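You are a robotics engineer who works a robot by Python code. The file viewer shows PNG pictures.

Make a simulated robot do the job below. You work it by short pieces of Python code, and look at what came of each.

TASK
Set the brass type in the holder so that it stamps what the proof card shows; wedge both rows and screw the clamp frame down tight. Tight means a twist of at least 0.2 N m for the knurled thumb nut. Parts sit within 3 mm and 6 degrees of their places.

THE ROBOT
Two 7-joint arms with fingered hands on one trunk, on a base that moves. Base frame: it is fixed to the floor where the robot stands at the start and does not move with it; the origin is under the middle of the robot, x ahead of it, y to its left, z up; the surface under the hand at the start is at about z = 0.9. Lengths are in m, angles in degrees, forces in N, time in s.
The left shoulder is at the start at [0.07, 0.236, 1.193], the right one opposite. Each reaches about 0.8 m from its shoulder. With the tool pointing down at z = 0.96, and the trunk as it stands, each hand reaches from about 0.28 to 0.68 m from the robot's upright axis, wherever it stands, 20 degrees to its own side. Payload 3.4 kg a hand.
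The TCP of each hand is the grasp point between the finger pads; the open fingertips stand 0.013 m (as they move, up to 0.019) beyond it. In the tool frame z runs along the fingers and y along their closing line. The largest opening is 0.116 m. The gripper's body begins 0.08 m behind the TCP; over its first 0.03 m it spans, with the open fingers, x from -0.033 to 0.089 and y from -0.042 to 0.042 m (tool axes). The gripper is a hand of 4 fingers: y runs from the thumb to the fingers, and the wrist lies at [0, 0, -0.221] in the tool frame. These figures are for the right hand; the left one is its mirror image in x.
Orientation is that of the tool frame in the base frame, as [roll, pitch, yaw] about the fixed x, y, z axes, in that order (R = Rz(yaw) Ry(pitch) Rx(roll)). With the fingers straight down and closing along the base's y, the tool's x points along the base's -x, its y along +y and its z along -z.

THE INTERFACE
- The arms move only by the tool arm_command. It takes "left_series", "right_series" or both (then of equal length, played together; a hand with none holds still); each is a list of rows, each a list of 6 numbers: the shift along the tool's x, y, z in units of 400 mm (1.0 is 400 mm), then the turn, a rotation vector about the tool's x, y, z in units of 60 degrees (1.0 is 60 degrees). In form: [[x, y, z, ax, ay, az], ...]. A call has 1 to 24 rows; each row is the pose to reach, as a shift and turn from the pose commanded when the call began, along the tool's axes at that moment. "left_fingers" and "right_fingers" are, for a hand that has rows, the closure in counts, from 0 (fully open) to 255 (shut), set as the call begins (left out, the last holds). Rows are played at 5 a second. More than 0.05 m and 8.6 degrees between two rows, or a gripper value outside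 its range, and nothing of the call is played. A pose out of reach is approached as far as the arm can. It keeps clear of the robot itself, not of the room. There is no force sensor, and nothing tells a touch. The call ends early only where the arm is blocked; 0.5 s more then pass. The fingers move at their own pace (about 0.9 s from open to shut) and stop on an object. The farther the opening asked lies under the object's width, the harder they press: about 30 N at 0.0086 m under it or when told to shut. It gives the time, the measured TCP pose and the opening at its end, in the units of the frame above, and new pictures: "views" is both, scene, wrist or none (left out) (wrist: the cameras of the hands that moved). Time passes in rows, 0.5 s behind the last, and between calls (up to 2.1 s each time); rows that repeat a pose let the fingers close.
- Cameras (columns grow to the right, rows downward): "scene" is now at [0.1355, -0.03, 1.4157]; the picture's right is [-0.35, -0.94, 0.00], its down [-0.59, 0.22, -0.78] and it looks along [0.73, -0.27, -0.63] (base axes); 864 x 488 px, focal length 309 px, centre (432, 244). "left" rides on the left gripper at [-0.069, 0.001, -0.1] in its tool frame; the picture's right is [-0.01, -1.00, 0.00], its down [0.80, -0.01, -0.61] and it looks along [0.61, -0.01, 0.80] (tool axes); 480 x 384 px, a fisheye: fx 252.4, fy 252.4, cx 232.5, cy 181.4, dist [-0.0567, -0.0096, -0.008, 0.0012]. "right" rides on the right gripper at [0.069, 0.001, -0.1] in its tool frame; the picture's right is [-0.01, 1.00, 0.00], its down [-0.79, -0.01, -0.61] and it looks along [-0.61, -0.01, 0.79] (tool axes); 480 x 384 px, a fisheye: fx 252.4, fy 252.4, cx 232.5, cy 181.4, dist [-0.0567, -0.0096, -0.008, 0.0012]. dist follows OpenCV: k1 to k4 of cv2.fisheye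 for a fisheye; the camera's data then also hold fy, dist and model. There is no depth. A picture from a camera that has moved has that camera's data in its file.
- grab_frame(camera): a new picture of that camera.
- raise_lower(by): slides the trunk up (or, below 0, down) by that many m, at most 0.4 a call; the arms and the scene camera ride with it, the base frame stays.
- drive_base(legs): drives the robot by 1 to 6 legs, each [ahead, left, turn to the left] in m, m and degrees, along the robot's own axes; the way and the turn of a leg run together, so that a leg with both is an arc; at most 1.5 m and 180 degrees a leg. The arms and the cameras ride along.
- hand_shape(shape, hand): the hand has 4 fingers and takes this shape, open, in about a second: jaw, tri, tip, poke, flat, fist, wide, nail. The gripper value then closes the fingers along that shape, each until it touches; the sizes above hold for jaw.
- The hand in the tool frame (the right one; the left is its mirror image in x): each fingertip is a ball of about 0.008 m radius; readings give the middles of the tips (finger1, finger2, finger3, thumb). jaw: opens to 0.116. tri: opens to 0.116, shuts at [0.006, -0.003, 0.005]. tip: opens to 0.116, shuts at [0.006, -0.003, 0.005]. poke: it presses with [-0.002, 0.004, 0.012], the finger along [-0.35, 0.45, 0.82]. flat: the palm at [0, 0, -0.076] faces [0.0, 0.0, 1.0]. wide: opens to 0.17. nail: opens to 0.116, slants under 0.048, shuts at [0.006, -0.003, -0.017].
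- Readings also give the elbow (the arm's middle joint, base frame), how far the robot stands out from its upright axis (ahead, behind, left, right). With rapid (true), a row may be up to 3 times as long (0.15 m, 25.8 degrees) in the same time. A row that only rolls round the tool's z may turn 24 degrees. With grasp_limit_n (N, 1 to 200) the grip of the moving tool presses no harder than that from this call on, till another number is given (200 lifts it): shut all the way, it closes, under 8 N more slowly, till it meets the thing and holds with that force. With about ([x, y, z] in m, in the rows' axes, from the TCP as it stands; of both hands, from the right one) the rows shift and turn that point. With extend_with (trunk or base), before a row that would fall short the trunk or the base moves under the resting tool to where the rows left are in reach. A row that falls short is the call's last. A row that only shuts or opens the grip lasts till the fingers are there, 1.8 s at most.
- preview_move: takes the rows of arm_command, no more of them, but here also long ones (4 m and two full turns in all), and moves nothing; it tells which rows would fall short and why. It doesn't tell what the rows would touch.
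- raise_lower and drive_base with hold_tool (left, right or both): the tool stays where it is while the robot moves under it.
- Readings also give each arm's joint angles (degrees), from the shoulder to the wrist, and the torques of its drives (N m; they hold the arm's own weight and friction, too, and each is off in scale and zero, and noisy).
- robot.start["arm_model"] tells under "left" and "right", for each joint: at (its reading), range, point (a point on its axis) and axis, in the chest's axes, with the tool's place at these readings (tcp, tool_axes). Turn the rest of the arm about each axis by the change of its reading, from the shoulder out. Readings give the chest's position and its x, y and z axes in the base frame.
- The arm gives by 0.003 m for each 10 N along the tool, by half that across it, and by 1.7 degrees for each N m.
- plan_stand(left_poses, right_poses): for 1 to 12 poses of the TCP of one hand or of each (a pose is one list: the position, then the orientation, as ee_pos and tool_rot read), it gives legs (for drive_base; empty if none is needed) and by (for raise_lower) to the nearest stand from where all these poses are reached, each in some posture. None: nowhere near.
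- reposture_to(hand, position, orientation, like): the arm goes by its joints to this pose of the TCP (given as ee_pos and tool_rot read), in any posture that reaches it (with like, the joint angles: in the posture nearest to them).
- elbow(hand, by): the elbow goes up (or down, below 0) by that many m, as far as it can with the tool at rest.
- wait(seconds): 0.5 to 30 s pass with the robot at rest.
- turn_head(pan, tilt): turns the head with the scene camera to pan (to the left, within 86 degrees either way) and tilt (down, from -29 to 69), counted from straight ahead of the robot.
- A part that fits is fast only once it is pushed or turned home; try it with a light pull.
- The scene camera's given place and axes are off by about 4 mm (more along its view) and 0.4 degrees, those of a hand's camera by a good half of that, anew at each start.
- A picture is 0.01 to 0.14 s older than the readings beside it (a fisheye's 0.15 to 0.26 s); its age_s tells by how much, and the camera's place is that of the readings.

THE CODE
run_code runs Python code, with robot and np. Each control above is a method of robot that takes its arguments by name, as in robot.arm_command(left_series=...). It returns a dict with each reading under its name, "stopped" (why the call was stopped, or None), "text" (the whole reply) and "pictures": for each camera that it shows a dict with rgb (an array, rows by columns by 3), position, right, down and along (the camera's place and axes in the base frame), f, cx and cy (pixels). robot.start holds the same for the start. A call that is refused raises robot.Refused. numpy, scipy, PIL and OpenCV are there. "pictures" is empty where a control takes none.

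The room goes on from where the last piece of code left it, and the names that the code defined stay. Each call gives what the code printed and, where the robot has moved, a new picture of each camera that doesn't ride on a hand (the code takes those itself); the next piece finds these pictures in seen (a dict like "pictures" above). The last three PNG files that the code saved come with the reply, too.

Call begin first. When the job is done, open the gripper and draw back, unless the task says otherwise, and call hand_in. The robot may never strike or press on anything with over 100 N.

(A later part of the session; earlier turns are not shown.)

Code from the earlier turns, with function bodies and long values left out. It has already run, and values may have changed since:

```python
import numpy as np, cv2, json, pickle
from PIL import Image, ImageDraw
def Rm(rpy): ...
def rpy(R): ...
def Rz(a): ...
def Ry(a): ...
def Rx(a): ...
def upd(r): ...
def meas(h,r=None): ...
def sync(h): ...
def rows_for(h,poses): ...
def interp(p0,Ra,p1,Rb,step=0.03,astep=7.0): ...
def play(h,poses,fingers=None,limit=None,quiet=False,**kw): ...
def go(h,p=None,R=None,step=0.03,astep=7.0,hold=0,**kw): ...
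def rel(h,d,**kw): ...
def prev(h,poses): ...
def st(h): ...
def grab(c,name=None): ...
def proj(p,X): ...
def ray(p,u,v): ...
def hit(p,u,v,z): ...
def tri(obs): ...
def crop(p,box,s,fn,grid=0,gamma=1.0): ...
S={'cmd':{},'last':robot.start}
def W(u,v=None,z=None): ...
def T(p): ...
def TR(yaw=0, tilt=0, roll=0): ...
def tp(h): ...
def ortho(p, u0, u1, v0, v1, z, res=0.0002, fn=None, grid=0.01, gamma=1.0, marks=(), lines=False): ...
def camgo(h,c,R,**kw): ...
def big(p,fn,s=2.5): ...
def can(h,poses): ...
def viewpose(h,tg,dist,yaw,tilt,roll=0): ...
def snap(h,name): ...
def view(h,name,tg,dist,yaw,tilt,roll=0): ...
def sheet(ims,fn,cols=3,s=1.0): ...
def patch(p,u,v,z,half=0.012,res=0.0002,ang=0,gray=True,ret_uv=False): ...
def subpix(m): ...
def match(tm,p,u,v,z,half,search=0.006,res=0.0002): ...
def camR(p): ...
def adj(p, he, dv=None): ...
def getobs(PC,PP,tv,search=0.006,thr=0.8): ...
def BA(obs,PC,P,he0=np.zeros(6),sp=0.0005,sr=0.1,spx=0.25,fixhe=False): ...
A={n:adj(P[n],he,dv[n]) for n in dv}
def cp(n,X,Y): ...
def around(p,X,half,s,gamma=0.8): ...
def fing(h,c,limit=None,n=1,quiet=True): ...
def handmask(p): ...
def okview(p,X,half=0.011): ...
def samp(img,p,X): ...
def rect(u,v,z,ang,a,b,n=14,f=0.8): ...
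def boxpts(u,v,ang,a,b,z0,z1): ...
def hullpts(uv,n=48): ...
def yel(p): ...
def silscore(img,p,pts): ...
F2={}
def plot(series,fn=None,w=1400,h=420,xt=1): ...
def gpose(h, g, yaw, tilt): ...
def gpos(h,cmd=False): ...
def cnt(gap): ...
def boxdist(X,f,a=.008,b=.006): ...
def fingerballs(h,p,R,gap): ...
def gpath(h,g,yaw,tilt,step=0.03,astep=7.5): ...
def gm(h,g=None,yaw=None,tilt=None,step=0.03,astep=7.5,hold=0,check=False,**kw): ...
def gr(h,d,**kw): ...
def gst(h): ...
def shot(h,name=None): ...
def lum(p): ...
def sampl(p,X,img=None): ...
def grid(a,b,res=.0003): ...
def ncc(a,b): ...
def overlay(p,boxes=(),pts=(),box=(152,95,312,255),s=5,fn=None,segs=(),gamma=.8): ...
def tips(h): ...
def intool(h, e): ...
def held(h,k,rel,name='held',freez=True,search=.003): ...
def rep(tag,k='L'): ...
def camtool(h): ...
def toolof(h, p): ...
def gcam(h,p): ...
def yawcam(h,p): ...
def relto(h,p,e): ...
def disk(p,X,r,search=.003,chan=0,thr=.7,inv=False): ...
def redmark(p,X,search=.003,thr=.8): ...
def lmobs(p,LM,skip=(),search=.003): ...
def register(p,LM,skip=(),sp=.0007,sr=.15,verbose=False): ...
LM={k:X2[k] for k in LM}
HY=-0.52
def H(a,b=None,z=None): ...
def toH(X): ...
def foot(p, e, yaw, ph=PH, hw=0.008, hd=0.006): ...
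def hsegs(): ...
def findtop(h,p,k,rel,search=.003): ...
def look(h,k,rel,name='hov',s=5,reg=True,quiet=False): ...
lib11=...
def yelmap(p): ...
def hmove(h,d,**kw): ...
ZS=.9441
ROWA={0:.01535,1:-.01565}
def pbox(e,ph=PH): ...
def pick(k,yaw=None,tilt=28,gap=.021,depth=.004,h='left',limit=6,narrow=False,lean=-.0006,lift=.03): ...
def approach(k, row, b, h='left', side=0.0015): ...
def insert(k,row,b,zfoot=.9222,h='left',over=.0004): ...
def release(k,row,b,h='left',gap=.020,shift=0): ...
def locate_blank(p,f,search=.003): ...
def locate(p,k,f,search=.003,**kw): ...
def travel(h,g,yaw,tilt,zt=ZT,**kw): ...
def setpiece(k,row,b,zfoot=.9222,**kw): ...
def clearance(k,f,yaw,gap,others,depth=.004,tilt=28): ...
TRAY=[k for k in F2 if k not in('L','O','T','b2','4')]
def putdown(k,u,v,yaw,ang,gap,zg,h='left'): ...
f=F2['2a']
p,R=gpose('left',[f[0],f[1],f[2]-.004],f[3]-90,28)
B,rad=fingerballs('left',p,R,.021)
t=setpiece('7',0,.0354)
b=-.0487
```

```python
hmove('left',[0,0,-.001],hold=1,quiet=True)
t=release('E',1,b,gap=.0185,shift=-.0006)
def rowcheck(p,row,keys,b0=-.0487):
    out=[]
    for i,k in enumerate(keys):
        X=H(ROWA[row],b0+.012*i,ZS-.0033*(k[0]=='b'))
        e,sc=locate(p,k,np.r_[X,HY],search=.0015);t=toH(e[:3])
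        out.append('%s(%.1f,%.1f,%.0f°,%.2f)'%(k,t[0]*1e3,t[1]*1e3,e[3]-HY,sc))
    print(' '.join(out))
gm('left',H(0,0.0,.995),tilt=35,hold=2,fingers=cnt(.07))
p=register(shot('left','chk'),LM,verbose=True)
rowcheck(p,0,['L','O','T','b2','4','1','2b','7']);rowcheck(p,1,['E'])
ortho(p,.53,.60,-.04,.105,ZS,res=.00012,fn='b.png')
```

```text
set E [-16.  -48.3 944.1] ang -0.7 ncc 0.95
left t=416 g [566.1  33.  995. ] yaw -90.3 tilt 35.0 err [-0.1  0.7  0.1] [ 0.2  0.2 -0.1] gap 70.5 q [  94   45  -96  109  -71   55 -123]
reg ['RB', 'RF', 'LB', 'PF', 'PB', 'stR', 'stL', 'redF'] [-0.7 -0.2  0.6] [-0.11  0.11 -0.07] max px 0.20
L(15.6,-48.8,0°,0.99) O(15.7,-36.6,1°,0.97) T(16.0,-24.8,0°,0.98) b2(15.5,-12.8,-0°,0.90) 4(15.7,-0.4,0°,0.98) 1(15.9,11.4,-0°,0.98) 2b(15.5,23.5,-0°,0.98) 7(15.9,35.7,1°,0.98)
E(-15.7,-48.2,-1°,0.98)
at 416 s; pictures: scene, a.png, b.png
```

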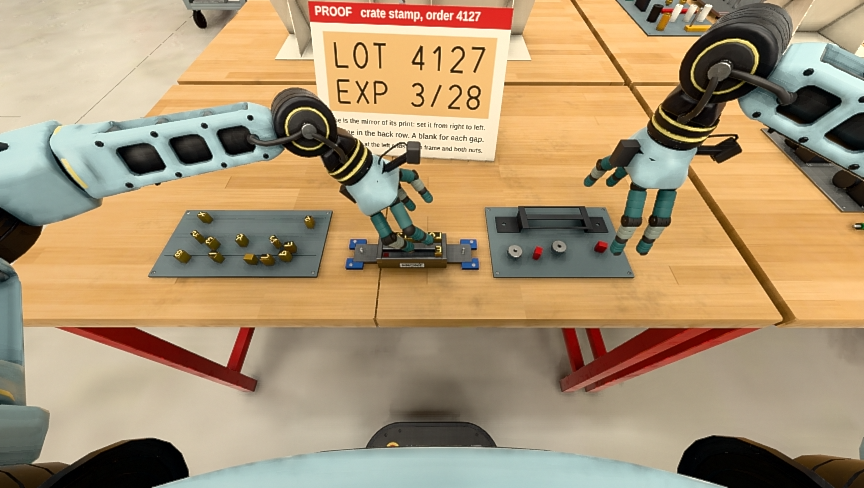

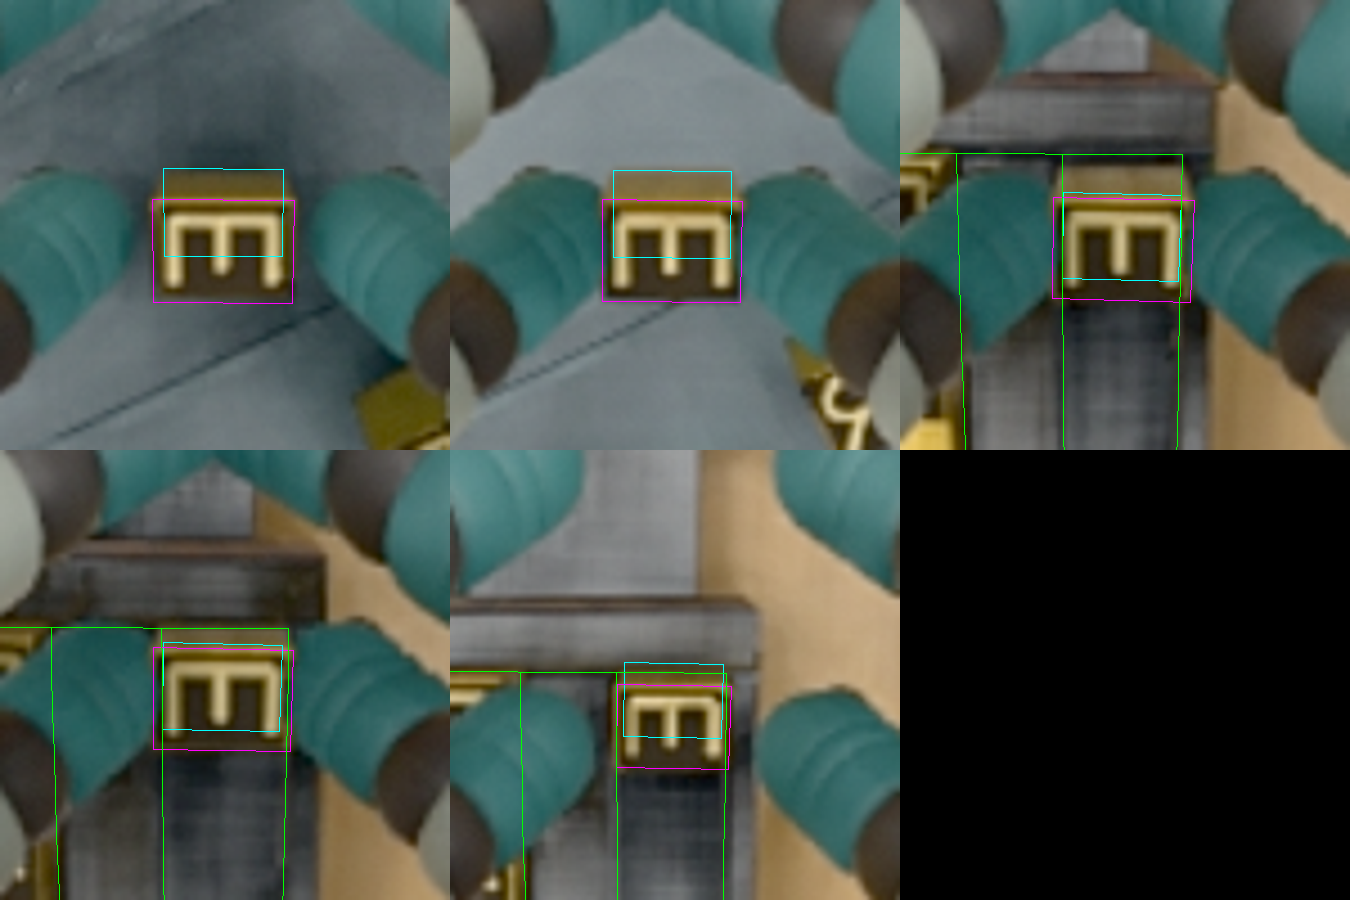

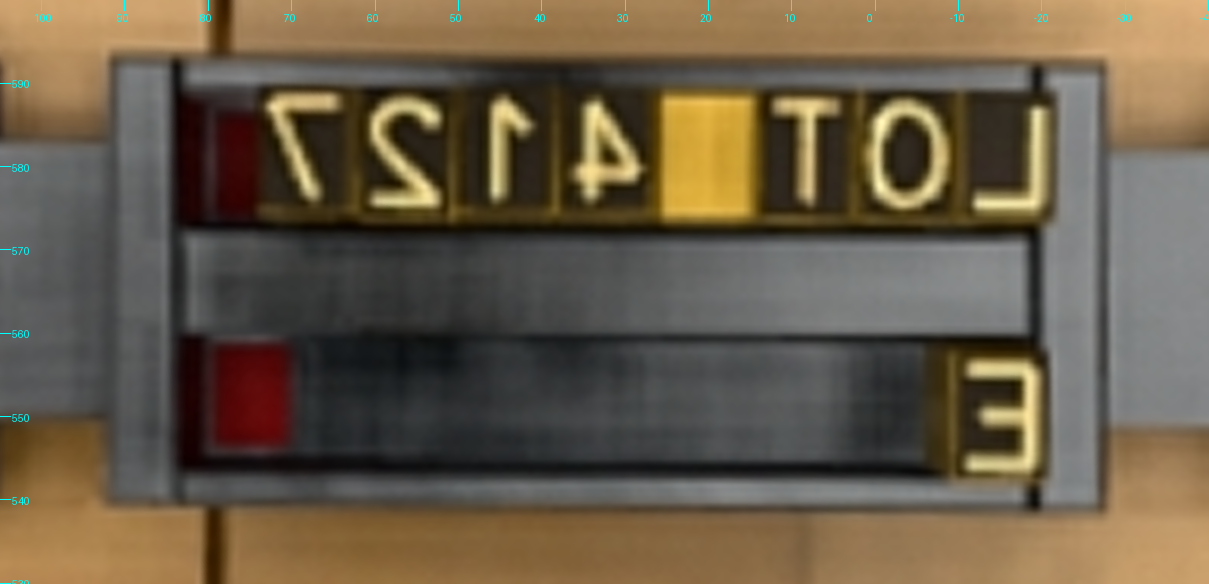

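```python
def setfront(k,b,zfoot=.9259,depth=.0036,**kw):
    pick(k,depth=depth,**kw)
    if k in TRAY: TRAY.remove(k)
    approach(k,1,b,side=.0018);insert(k,1,b,zfoot);return release(k,1,b,gap=.0185,shift=-.0005)
t=setfront('X',-.0365)
```

```text
X hover: piece off [-0.5 -1.2  0.   0.4] ncc 0.97
  low rel [ 0.09 -0.24  5.13  0.19] ncc 0.97
  low rel [-1.32 -0.12  4.19  0.51] ncc 0.96
  low rel [-1.26 -0.11  4.2   0.64] ncc 0.97
  shut rel [-1.81  0.19  3.6   0.34] ncc 0.96 tips y [  4.7  14.5 -13.5  -5.5]
  lifted rel [-1.94  0.19  3.6   0.33] foot dl 0.1 ds 0.0 con 45 ncc 0.96
  over: top [-16.6 -33.5 965.1] foot [-16.6 -34.2 941.3] ang -0.1 ncc 0.94 rel [-1.83  0.23  3.6   0.12] 6
  over: top [-15.  -34.4 959.1] foot [-15.4 -35.2 935.3] ang 0.2 ncc 0.94 rel [-1.84  0.28  3.6   0.36] 6
  over: top [-15.1 -34.7 959. ] foot [-15.2 -35.4 935.2] ang 0.3 ncc 0.94 rel [-1.82  0.23  3.6   0.47] 6
  over: top [-14.8 -34.6 959.8] foot [-15.5 -35.9 936. ] ang 0.6 ncc 0.93 rel [-1.87  0.25  3.6   0.76] 6
  over: top [-15.5 -35.1 960.3] foot [-15.9 -35.8 936.5] ang 0.6 ncc 0.94 rel [-1.85  0.25  3.6   0.79] 6
  in   top [-15.4 -34.9 954.1] ang -0.5 ncc 0.94 rel [-1.84  0.25  3.6  -0.27]
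  side top [-15.2 -36.7 950. ] ang -0.3 ncc 0.94 rel [-1.88  0.12  3.6   0.02]
  set X [-15.7 -36.6 944.1] ang 0.1 ncc 0.96
at 445 s; pictures: scene, a.png
```

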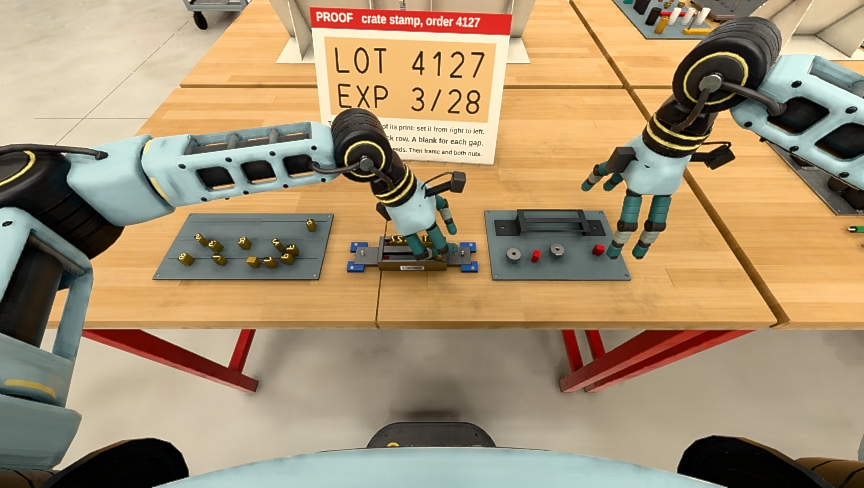

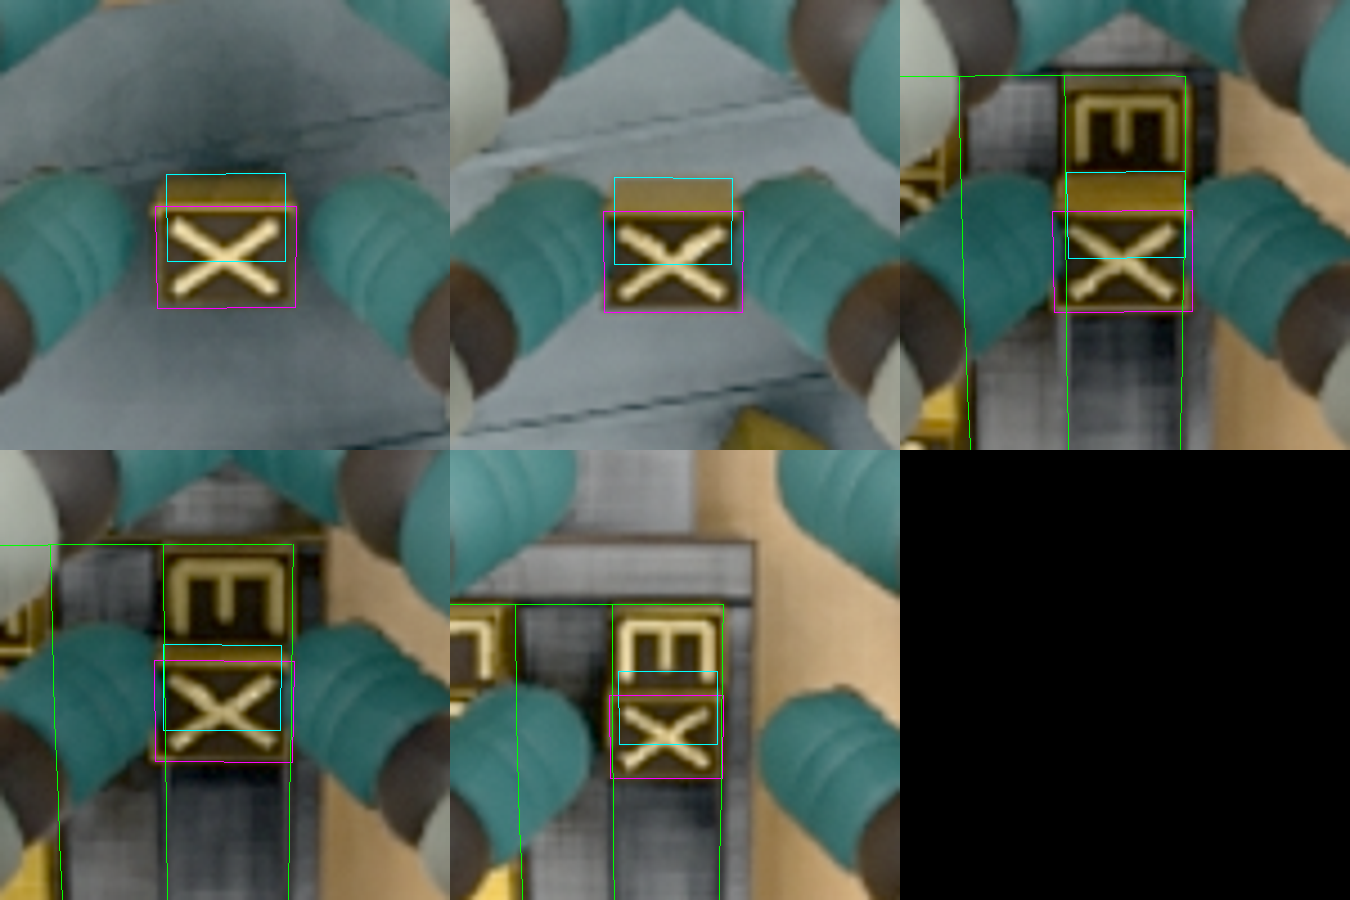

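```python
f=F2['P'].copy();f[:2]-=.0006*(Rz(170)@[1,0,0])[:2]
print(clearance('P',f,170,.019,TRAY,depth=.0034), S['last']['trunk travel left (down, up)'])
pick('P',yaw=F2['P'][3]+270,gap=.019,depth=.0034,lean=.0006)
sheet(S['ims'],'a.png',cols=3)
p=A['held']
for k in ['J','F','2a']:
    e,sc=locate(A['pre'],k,F2[k]);print(k,'before',np.round((e-F2[k])*[1e3,1e3,1e3,1],1),round(sc,2))
```

```text
('J', np.float64(-0.4)) [-0.722, 0.218]
P hover: piece off [0.3 0.9 0.  0.3] ncc 0.94
  low rel [ 0.28 -0.72  4.77  0.49] ncc 0.96
  low rel [0.07 0.18 2.55 0.95] ncc 0.95
  shut rel [-0.1   0.1   3.4   0.51] ncc 0.96 tips y [  6.2  13.3 -14.   -6.2]
  lifted rel [-0.08  0.05  3.4   0.44] foot dl -0.2 ds 0.3 con 42 ncc 0.96
J before [ 0.4  0.6  0.  -1. ] 0.96
F before [ 0.5  0.8  0.  -0.5] 0.97
2a before [0.5 0.4 0.  1.3] 0.77
at 463 s; pictures: scene, a.png
```

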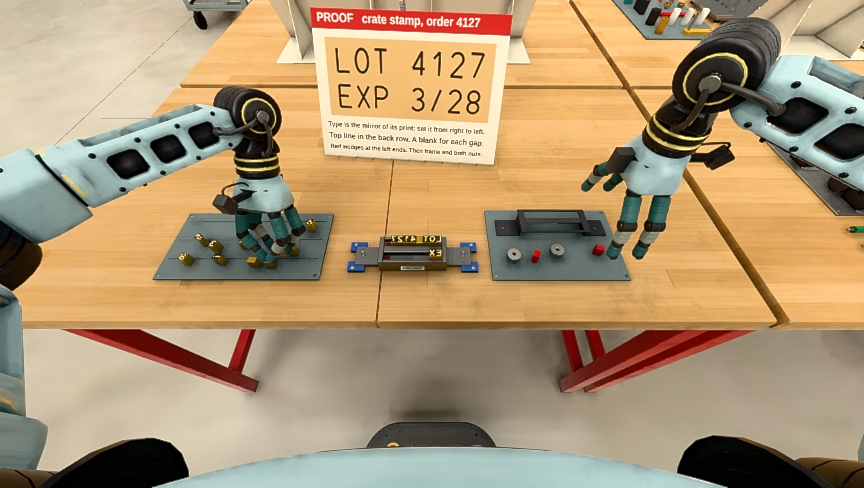

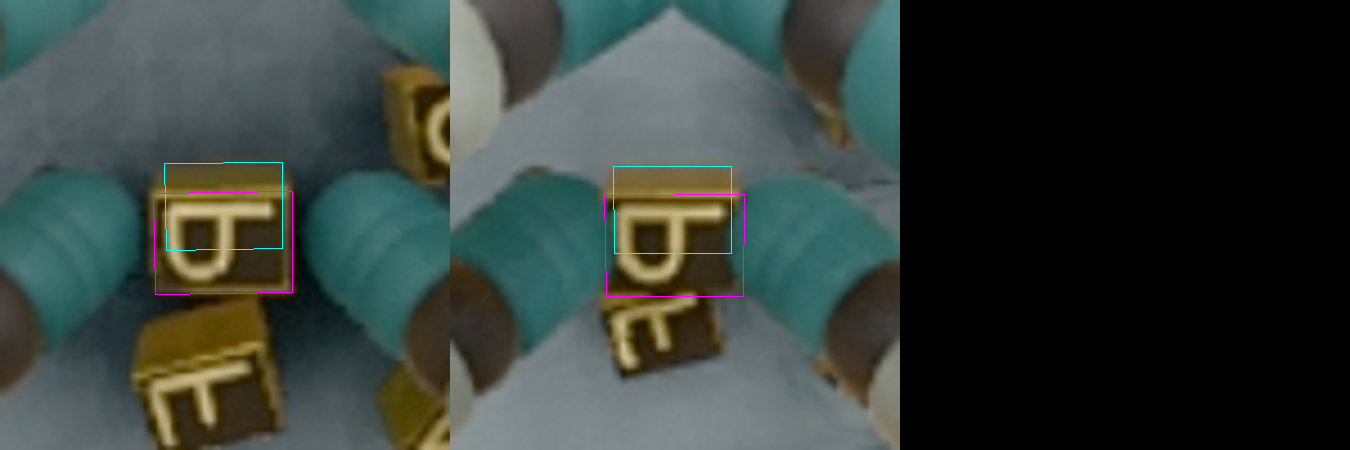

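```python
TRAY.remove('P');b=-.0246
approach('P',1,b,side=.0018);insert('P',1,b,.9259);t=release('P',1,b,gap=.0185,shift=-.0005);Image.open('a.png').save('b.png')
assert abs(t[1]-b)<.001
f=F2['b1']
for yw in (f[3],f[3]-180):
    for tl in (28,33): print(yw,tl,clearance('b1',f,yw,.017,TRAY,depth=.0035,tilt=tl))
print(clearance('b1',[.635,.34,.9248],0,.017,TRAY),clearance('b1',[.635,.34,.9248],-90,.021,TRAY))
```

```text
over: top [-16.1 -21.1 965.2] foot [-15.4 -21.2 941.4] ang -0.9 ncc 0.94 rel [-0.12  0.14  3.4  -0.53] 6
  over: top [-15.8 -23.4 958.6] foot [-16.  -24.4 934.8] ang 0.1 ncc 0.94 rel [-0.07  0.2   3.4  -0.14] 6
  over: top [-15.8 -23.2 959.4] foot [-15.6 -19.9 935.6] ang 0.2 ncc 0.94 rel [-0.07  0.21  3.4  -0.32] 6
  in   top [-15.4 -22.6 953.5] ang 0.7 ncc 0.95 rel [-0.1   0.13  3.4   0.22]
  side top [-15.4 -24.7 950.1] ang 0.0 ncc 0.95 rel [-0.29  0.17  3.4  -0.43]
  set P [-15.5 -24.1 944.1] ang -0.6 ncc 0.95
84.51822564159893 28 ('2a', np.float64(8.9))
84.51822564159893 33 ('2a', np.float64(7.1))
-95.48177435840107 28 ('J', np.float64(6.0))
-95.48177435840107 33 ('R', np.float64(8.3))
('R', np.float64(17.8)) ('R', np.float64(3.6))
at 481 s; pictures: scene, a.png, b.png
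```

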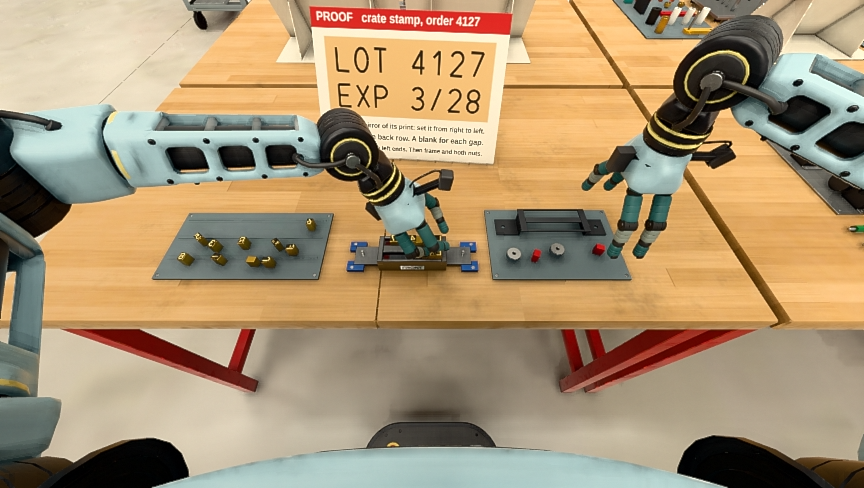

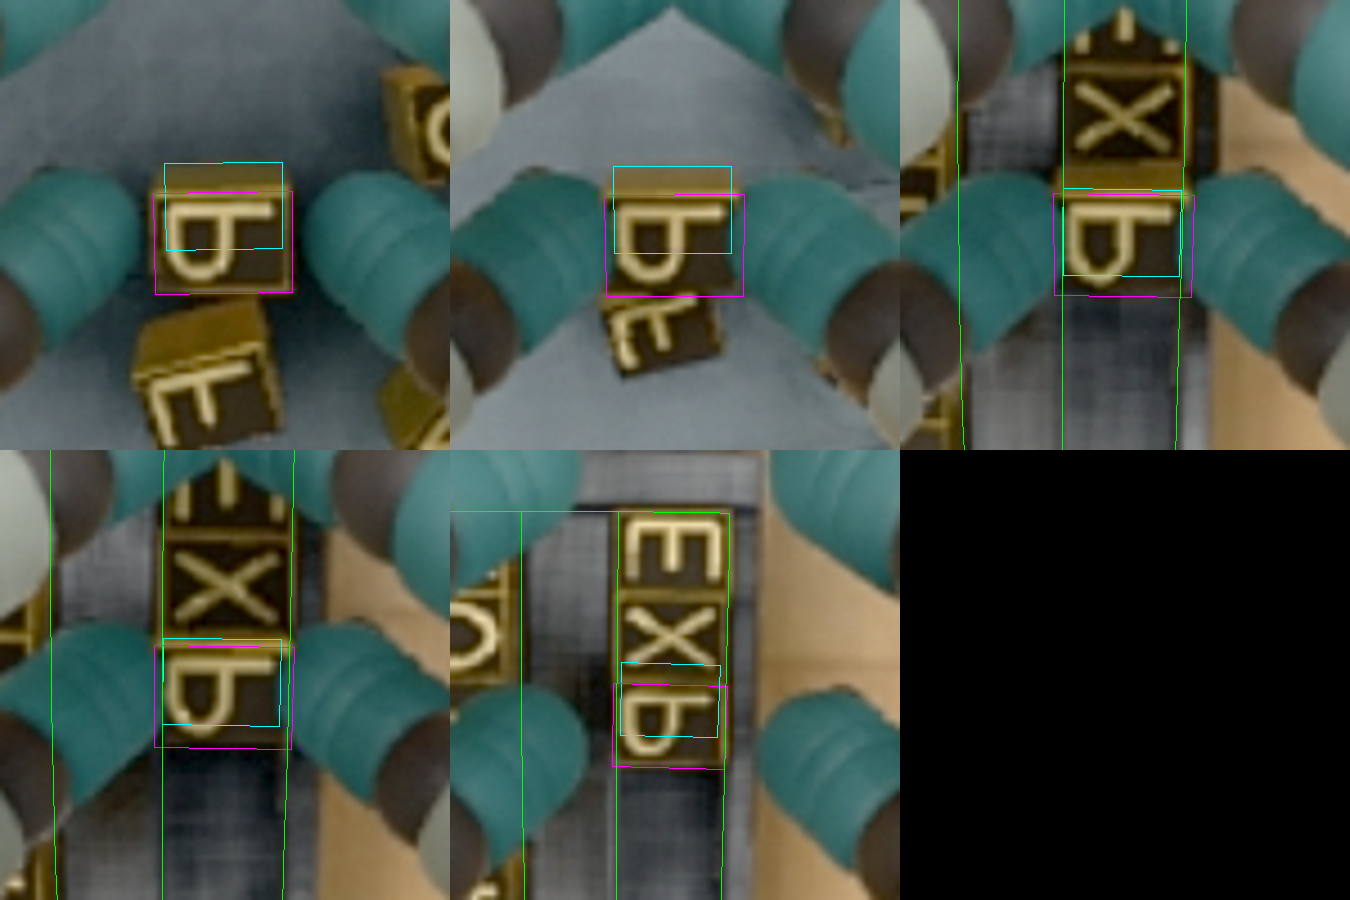

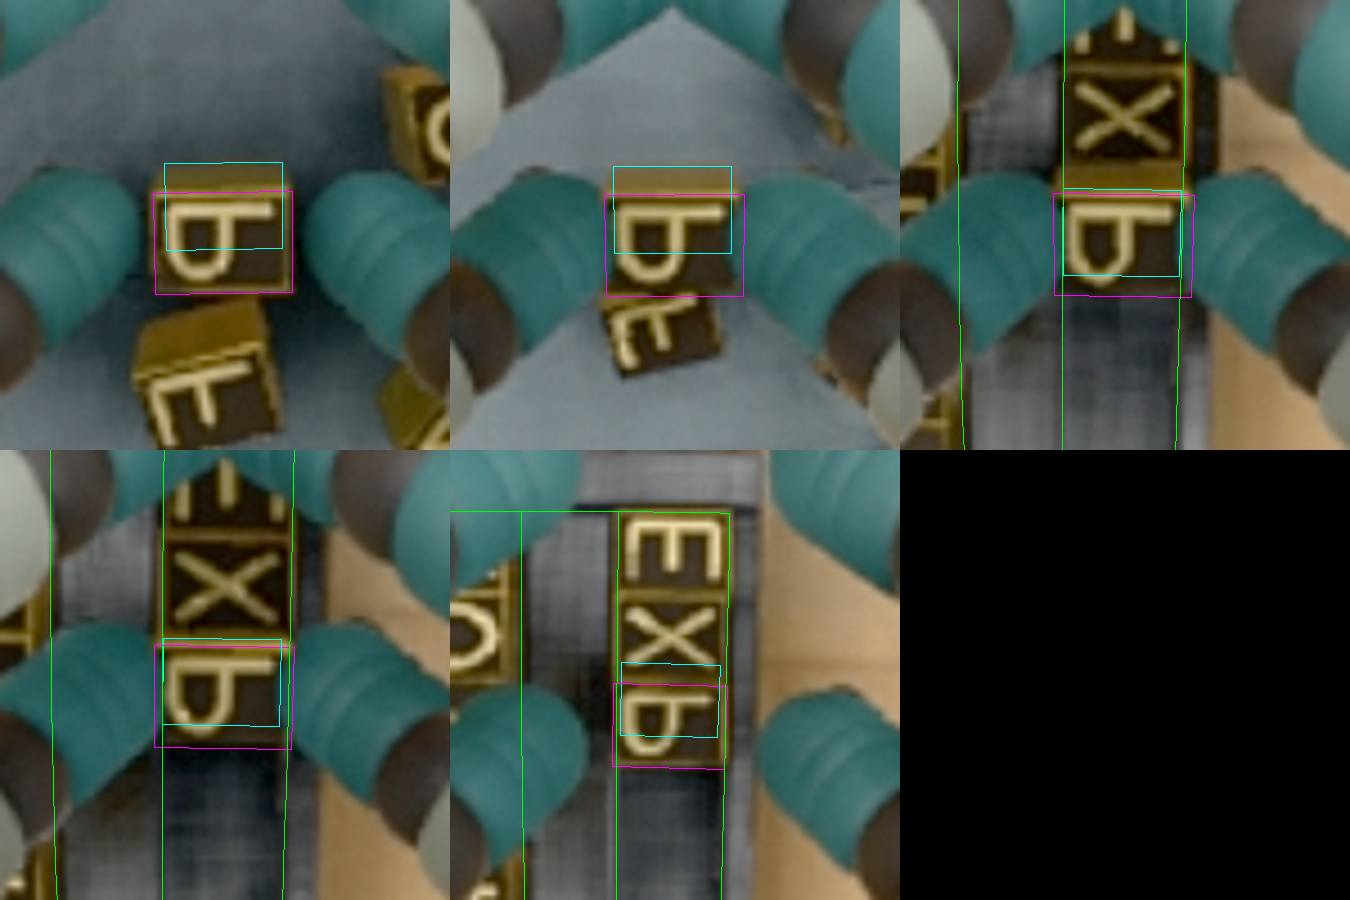

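```python
o=pick('b1',yaw=F2['b1'][3],gap=.017,narrow=True,depth=.0035)
i0=S['ims']
zg=S['g']['left'][0][2]-.03
im=putdown('b1',.645,.335,0,0,.017,zg)
sheet(i0+[im.resize((450,450))],'b.png',cols=3)
print(clearance('b1',F2['b1'],-90,.021,TRAY))
pick('b1',depth=.0033);TRAY.remove('b1')
b=-.0125
approach('b1',1,b,side=.002)
sheet(S['ims'],'a.png',cols=3)
```

```text
b1 hover: piece off [ 0.7 -0.7  0.  -0.2] ncc 0.90
  low rel [-0.96  0.44  3.09  0.39] ncc 0.90
  low rel [-0.58 -0.23  3.99  0.51] ncc 0.90
  shut rel [ -0.87   0.05   3.5  -89.62] ncc 0.90 tips y [  6.   11.6 -12.   -6. ]
  lifted rel [ -0.83   0.07   3.5  -89.52] ncc 0.90
  stood b1 [643.6784 335.4652 924.8      0.5036] 0.9
('R', np.float64(8.6))
b1 hover: piece off [-0.9 -0.8  0.   0.3] ncc 0.90
  low rel [0.13 0.29 3.55 0.12] ncc 0.90
  low rel [-0.58 -0.19  2.54  0.2 ] ncc 0.90
  shut rel [-1.23 -0.18  3.3   0.57] ncc 0.90 tips y [  5.5  13.8 -13.7  -4.7]
  lifted rel [-1.   -0.22  3.3   0.58] foot dl -3.5 ds -0.1 con 15 ncc 0.90
  over: top [-15.9  -9.1 960.6] foot [-16.   -6.8 940.1] ang 0.1 ncc 0.90 rel [-1.26 -0.15  3.3   0.83] 5
  over: top [-15.7  -9.9 956.9] foot [-15.8  -7.6 936.4] ang 0.1 ncc 0.90 rel [-1.27 -0.15  3.3   0.81] 4
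at 525 s; pictures: scene, b.png, a.png
```

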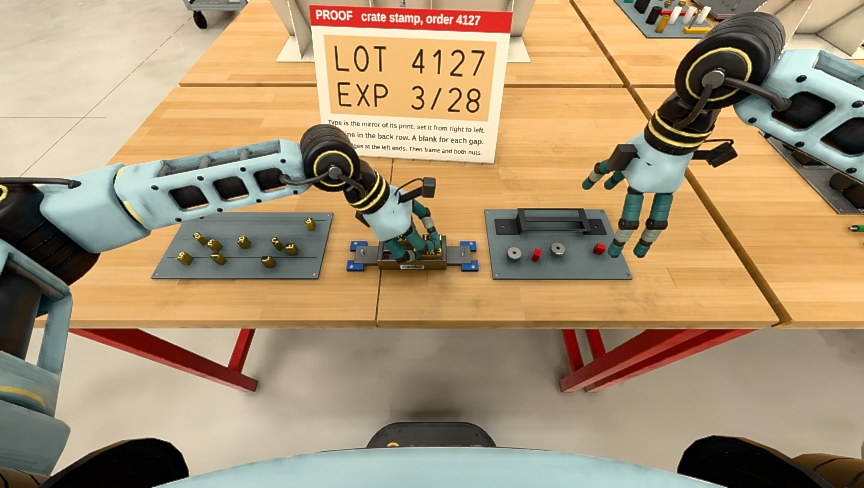

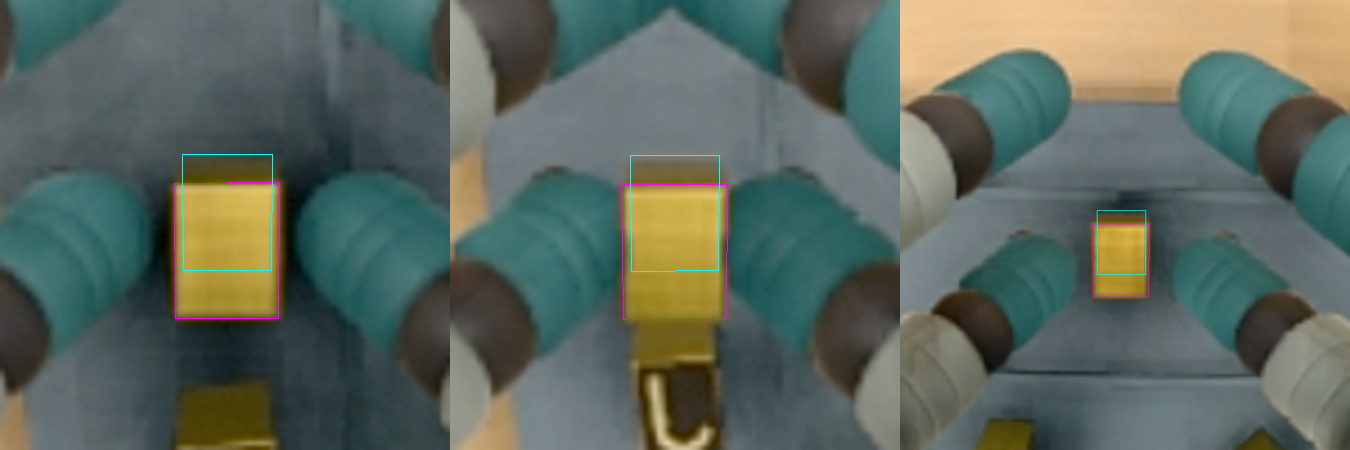

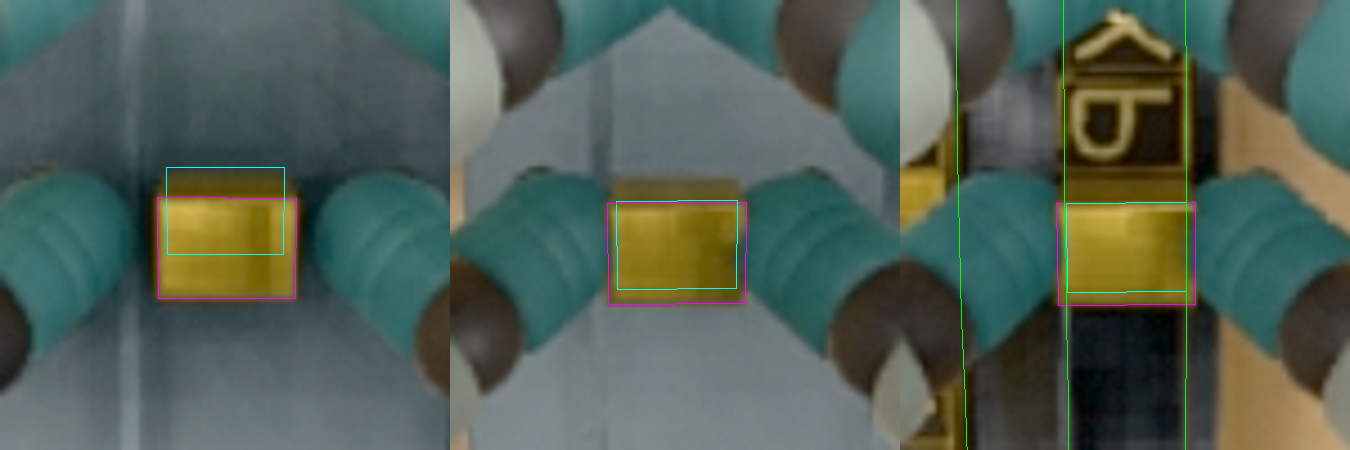

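```python
src=open('lib10.py').read().replace("ts=np.arange(-.0035,.005,.0001)","ts=np.arange(-.002,.005,.0001)")
open('lib10.py','w').write(src);exec(src);exec(lib11)
gm('left',tilt=28,hold=2,quiet=True)
rl=S['held'][1]['rel']
for i in range(3):
    o=look('left','b1',rl,s=4.5)
    d=np.array([ROWA[1]-o['top'][0],b+.0018-o['top'][1],.9365-o['foot'][2]])
    if abs(d[0])<.0004 and abs(d[1])<.0007 and abs(d[2])<.0015: break
    hmove('left',d*.8,hold=2,quiet=True)
S['held']=('b1',o);S['ims'].append(o['im'])
insert('b1',1,b,.9262);t=release('b1',1,b,gap=.0185,shift=-.0005)
```

```text
reg ['RB', 'RF', 'stR', 'redF'] [-0.6 -0.5  1. ] [-0.16  0.07 -0.03] max px 0.22
  top [-15.  -11.2 956.2] ang -0.2 foot [-15.4 -12.5 935.7] w 17.1 con 11.14 rel [-1.11 -0.07  3.3   0.47] ncc 0.90
reg ['RB', 'RF', 'stR', 'redF'] [-0.5  0.1  0.4] [-0.01  0.06 -0.03] max px 0.05
  top [-16.  -10.4 956.3] ang -0.2 foot [-16.2 -10.8 935.8] w 17.0 con 33.24 rel [-1.05 -0.09  3.3   0.52] ncc 0.90
reg ['RB', 'RF', 'PB', 'stR', 'redF'] [ 0.1 -0.8 -0. ] [-0.05  0.07  0.03] max px 0.16
  top [-16.  -10.5 957.8] ang -0.4 foot [-16.2 -10.9 937.3] w 17.1 con 32.14 rel [-1.07 -0.08  3.3   0.4 ] ncc 0.90
  in   top [-15.  -10.8 949.8] ang -0.4 ncc 0.90 rel [-1.09 -0.24  3.3   0.3 ]
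  side top [-15.6 -12.6 946.9] ang -0.2 ncc 0.90 rel [-1.06 -0.45  3.3   0.48]
  set b1 [-15.6 -12.4 940.8] ang 0.8 ncc 0.90
at 534 s; pictures: scene, a.png
```

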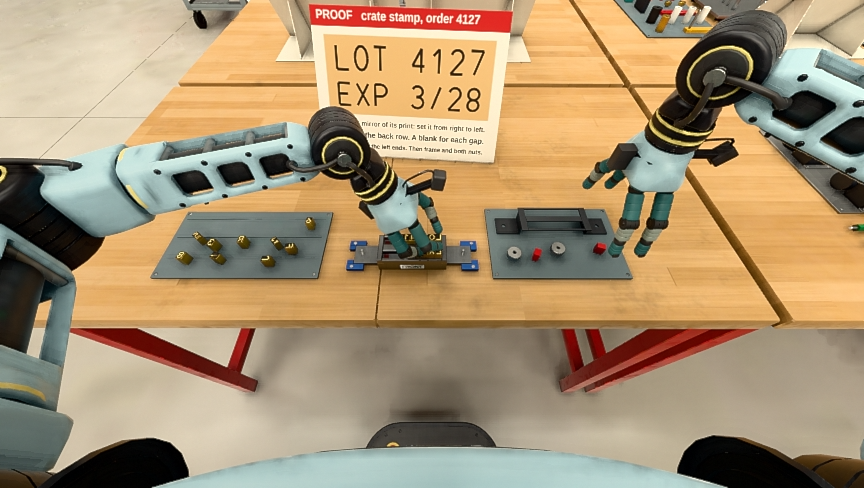

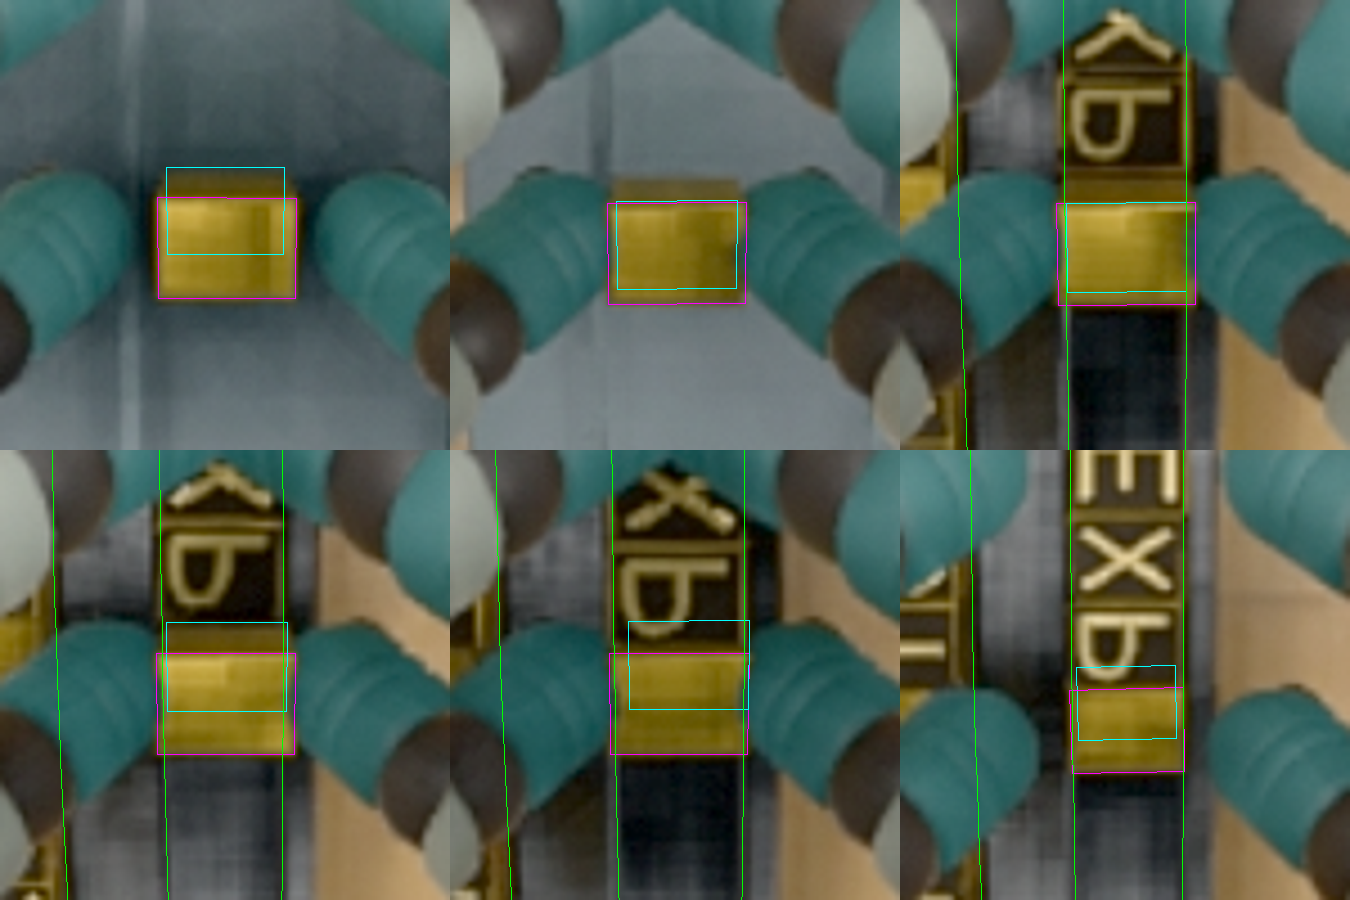

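```python
for k in ['3','8']:
    f=F2[k]
    ps=[gpose('left',[.56,.02,.985],-90,28),gpose('left',[f[0],f[1],.985],f[3]-90,28),gpose('left',[f[0],f[1],.924],f[3]-90,28)]
    print(k,prev('left',ps).split('\n')[0])
    print(clearance(k,f,f[3]+90,.021,TRAY))
print(S['last']['trunk travel left (down, up)'],S['last']['left_joint angles'])
```

```text
3 left hand would fall short: row 2, 3 (row 2: joint 7 at its end (1 is at the shoulder); short by 0.08 m and 3.0 degrees; another posture of the arm reaches the last pose; with extend_with the robot looks for a place from which the rows are in reach)
('/', np.float64(5.8))
8 left hand would fall short: row 2, 3 (row 2: joint 6, 7 at its end (1 is at the shoulder); short by 0.085 m and 2.0 degrees; another posture of the arm reaches the last pose; with extend_with the robot looks for a place from which the rows are in reach)
('5', np.float64(3.6))
[-0.718, 0.222] [84.4, 39.1, -89.4, 109.1, -84.5, 62.6, -113.6]
at 534 s; pictures: scene
```

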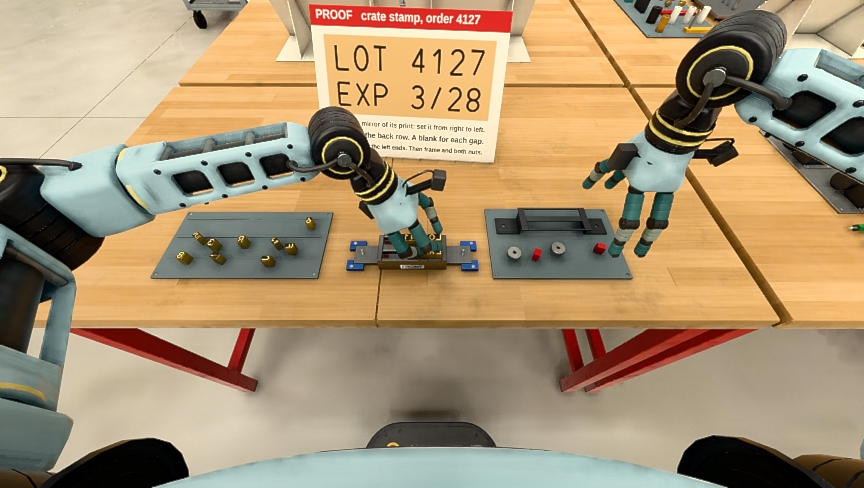

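```python
def regrasp(k,u,v,yaw2=125):
    o=pick(k,yaw=F2[k][3]+90,gap=.021,narrow=True,depth=.004);i0=S['ims']
    zg=S['g']['left'][0][2]-.03
    im=putdown(k,u,v,yaw2,yaw2-90,.021,zg)
    sheet(i0+[im.resize((450,450))],'b.png',cols=3)
print(clearance('3',[.645,.335,.9284],125,.021,TRAY),clearance('3',[.645,.335,.9284],-55,.021,TRAY))
regrasp('3',.645,.335)
t=setfront('3',-.0005)
```

```text
('R', np.float64(10.9)) ('2a', np.float64(21.1))
3 hover: piece off [-0.3 -0.2  0.   0.7] ncc 0.97
  low rel [ -0.5    0.42   4.49 -89.62] ncc 0.97
  low rel [-1.01  0.32  4.58 89.51] ncc 0.98
  shut rel [-1.72  0.99  4.   -0.07] ncc 0.96 tips y [  7.9  14.7 -12.3  -4.1]
  lifted rel [-1.84  1.04  4.   -0.26] ncc 0.97
  stood 3 [642.7561 336.4461 928.4     34.6936] 0.9657979470537702
3 hover: piece off [-0.5  0.7  0.   0.6] ncc 0.98
  low rel [-0.87 -0.55  4.05  0.8 ] ncc 0.97
  low rel [-0.28 -0.41  3.31  1.44] ncc 0.98
  low rel [-0.36  0.13  4.26  0.34] ncc 0.97
  shut rel [-0.6   0.83  3.6   0.88] ncc 0.97 tips y [  7.8  13.3 -12.6  -6.1]
  lifted rel [-0.74  0.86  3.6   0.96] foot dl -0.1 ds 0.2 con 36 ncc 0.97
  over: top [-15.9   1.5 963.1] foot [-15.8   1.  939.3] ang 0.5 ncc 0.95 rel [-0.66  0.96  3.6   1.49] 5
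  over: top [-15.3   1.2 960.7] foot [-15.2   0.8 936.9] ang 0.8 ncc 0.96 rel [-0.65  0.96  3.6   1.74] 4
  in   top [-15.8   1.5 952.8] ang 1.0 ncc 0.96 rel [-0.69  0.96  3.6   1.97]
  side top [-15.5  -0.6 949.3] ang 0.3 ncc 0.96 rel [-0.77  0.92  3.6   1.2 ]
  set 3 [-15.6  -0.  944.1] ang -2.6 ncc 0.98
at 587 s; pictures: scene, b.png, a.png
```

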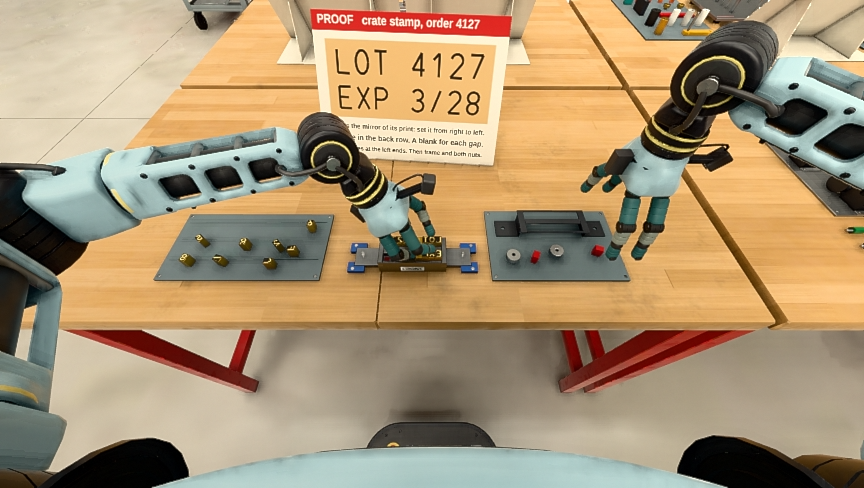

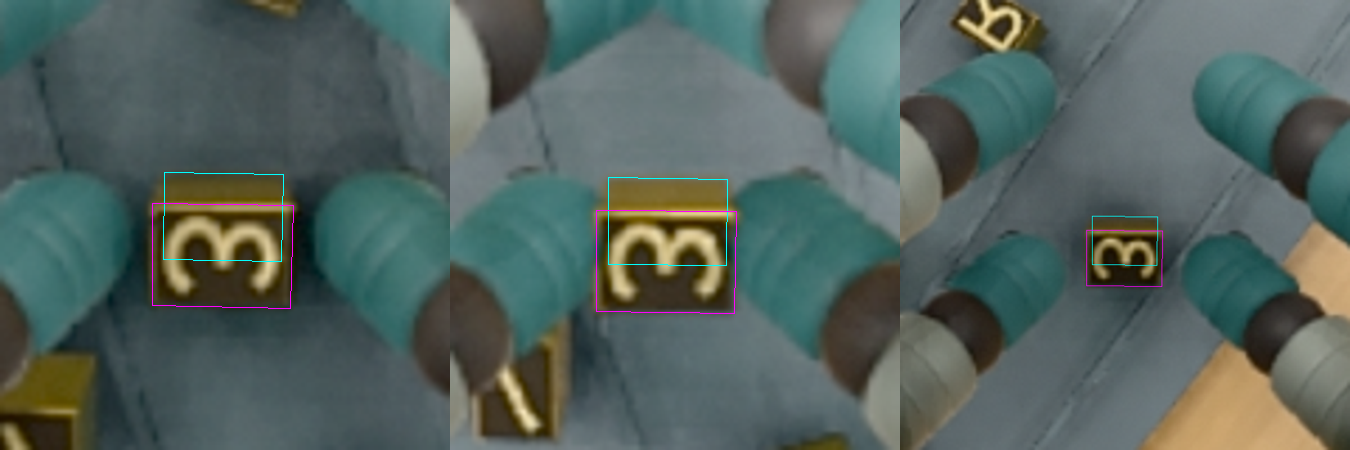

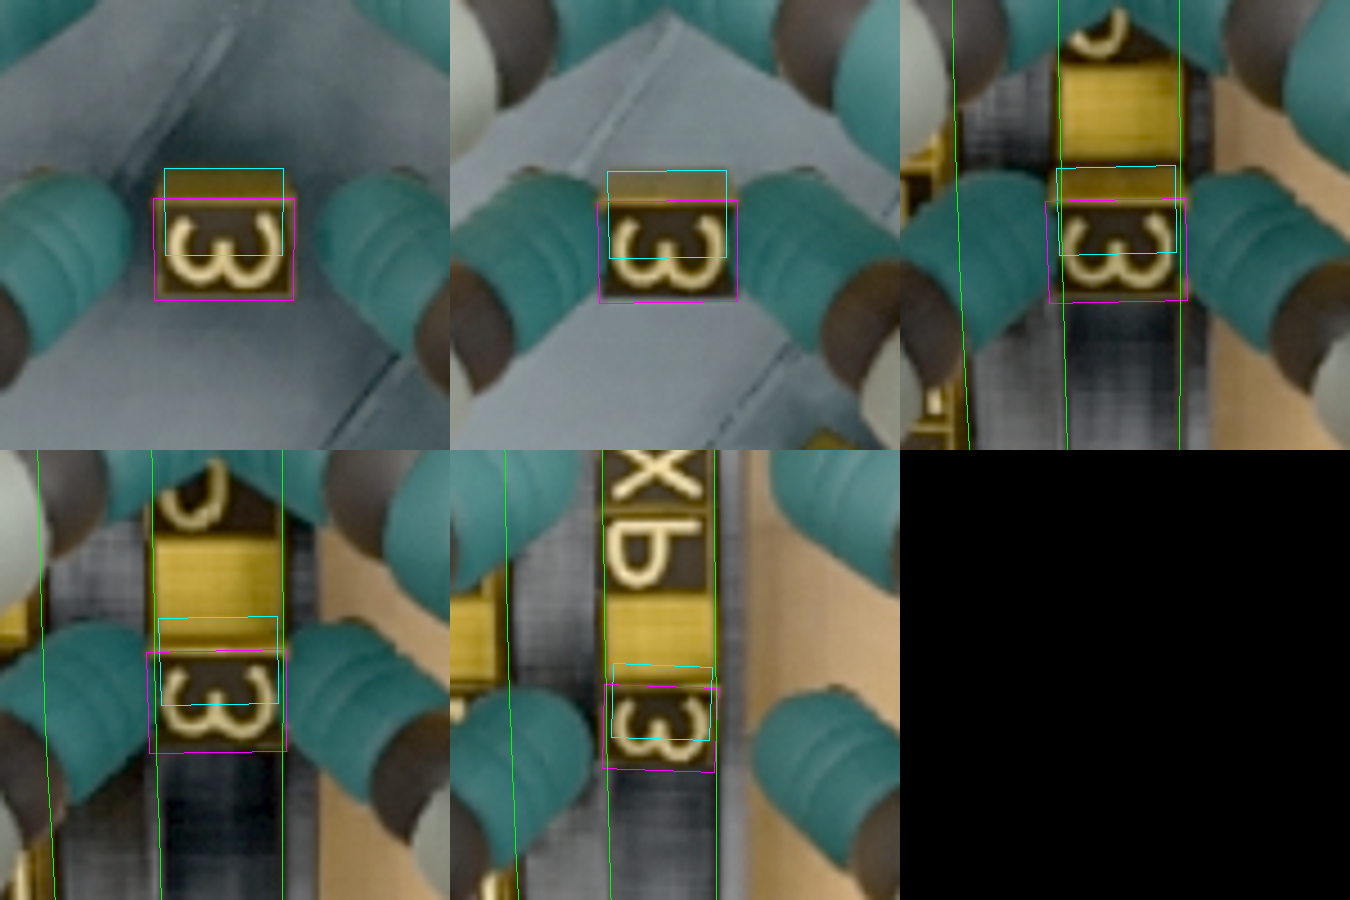

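```python
pick('/',depth=.0036);TRAY.remove('/');approach('/',1,.012,side=.002);insert('/',1,.0115,.9259);t=release('/',1,.0115,gap=.0185,shift=-.0005)
Image.open('a.png').save('b.png')
assert abs(t[1]-.0117)<.001
print(clearance('2a',F2['2a'],F2['2a'][3]-90,.02,TRAY))
pick('2a',depth=.0036,gap=.02);TRAY.remove('2a');approach('2a',1,t[1]+.012,side=.0018);insert('2a',1,.0235,.9259);t=release('2a',1,.0235,gap=.0185,shift=-.0005)
```

```text
/ hover: piece off [-0.5  0.4  0.  -0.2] ncc 0.98
  low rel [-0.4  -0.39  3.81  0.67] ncc 0.98
  low rel [-0.46 -0.33  3.71  0.2 ] ncc 0.98
  shut rel [-0.77  1.78  3.6  -0.03] ncc 0.97 tips y [  5.3  14.6 -12.8  -6.4]
  lifted rel [-0.82  1.84  3.6   0.3 ] foot dl -0.3 ds -0.5 con 35 ncc 0.97
  over: top [-17.3  15.2 963.4] foot [-17.8  14.6 939.6] ang 0.1 ncc 0.94 rel [-0.71  1.96  3.6   0.4 ] 7
  over: top [-15.3  13.8 960.5] foot [-15.8  13.3 936.7] ang 0.6 ncc 0.94 rel [-0.66  1.86  3.6   0.97] 7
  in   top [-15.   13.5 952.5] ang 0.4 ncc 0.95 rel [-0.7   1.92  3.6   0.76]
  side top [-14.4  11.3 949.6] ang 0.7 ncc 0.96 rel [-0.72  1.6   3.6   1.  ]
  set / [-15.5  11.6 944.1] ang -0.7 ncc 0.96
('F', np.float64(1.7))
2a hover: piece off [-0.7  0.8  0.   0.8] ncc 0.98
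  low rel [-0.36 -0.29  3.81  0.19] ncc 0.96
  shut rel [-0.94  0.54  3.6   1.35] ncc 0.96 tips y [  4.7  14.3 -14.4  -6.2]
  lifted rel [-0.99  0.51  3.6   0.93] foot dl -0.2 ds 0.0 con 42 ncc 0.96
  over: top [-16.7  26.1 964.2] foot [-16.6  25.2 940.4] ang -1.0 ncc 0.95 rel [-1.    0.56  3.6   0.11] 6
  over: top [-15.3  25.4 959.6] foot [-15.   25.2 935.8] ang 0.1 ncc 0.95 rel [-0.92  0.58  3.6   0.08] 6
  in   top [-15.3  25.4 952.8] ang 0.3 ncc 0.95 rel [-0.96  0.58  3.6   0.34]
  side top [-15.2  23.3 949.5] ang -0.0 ncc 0.95 rel [-1.02  0.54  3.6  -0.09]
  set 2a [-15.8  23.9 944.1] ang 1.1 ncc 0.97
at 634 s; pictures: scene, b.png, a.png
```

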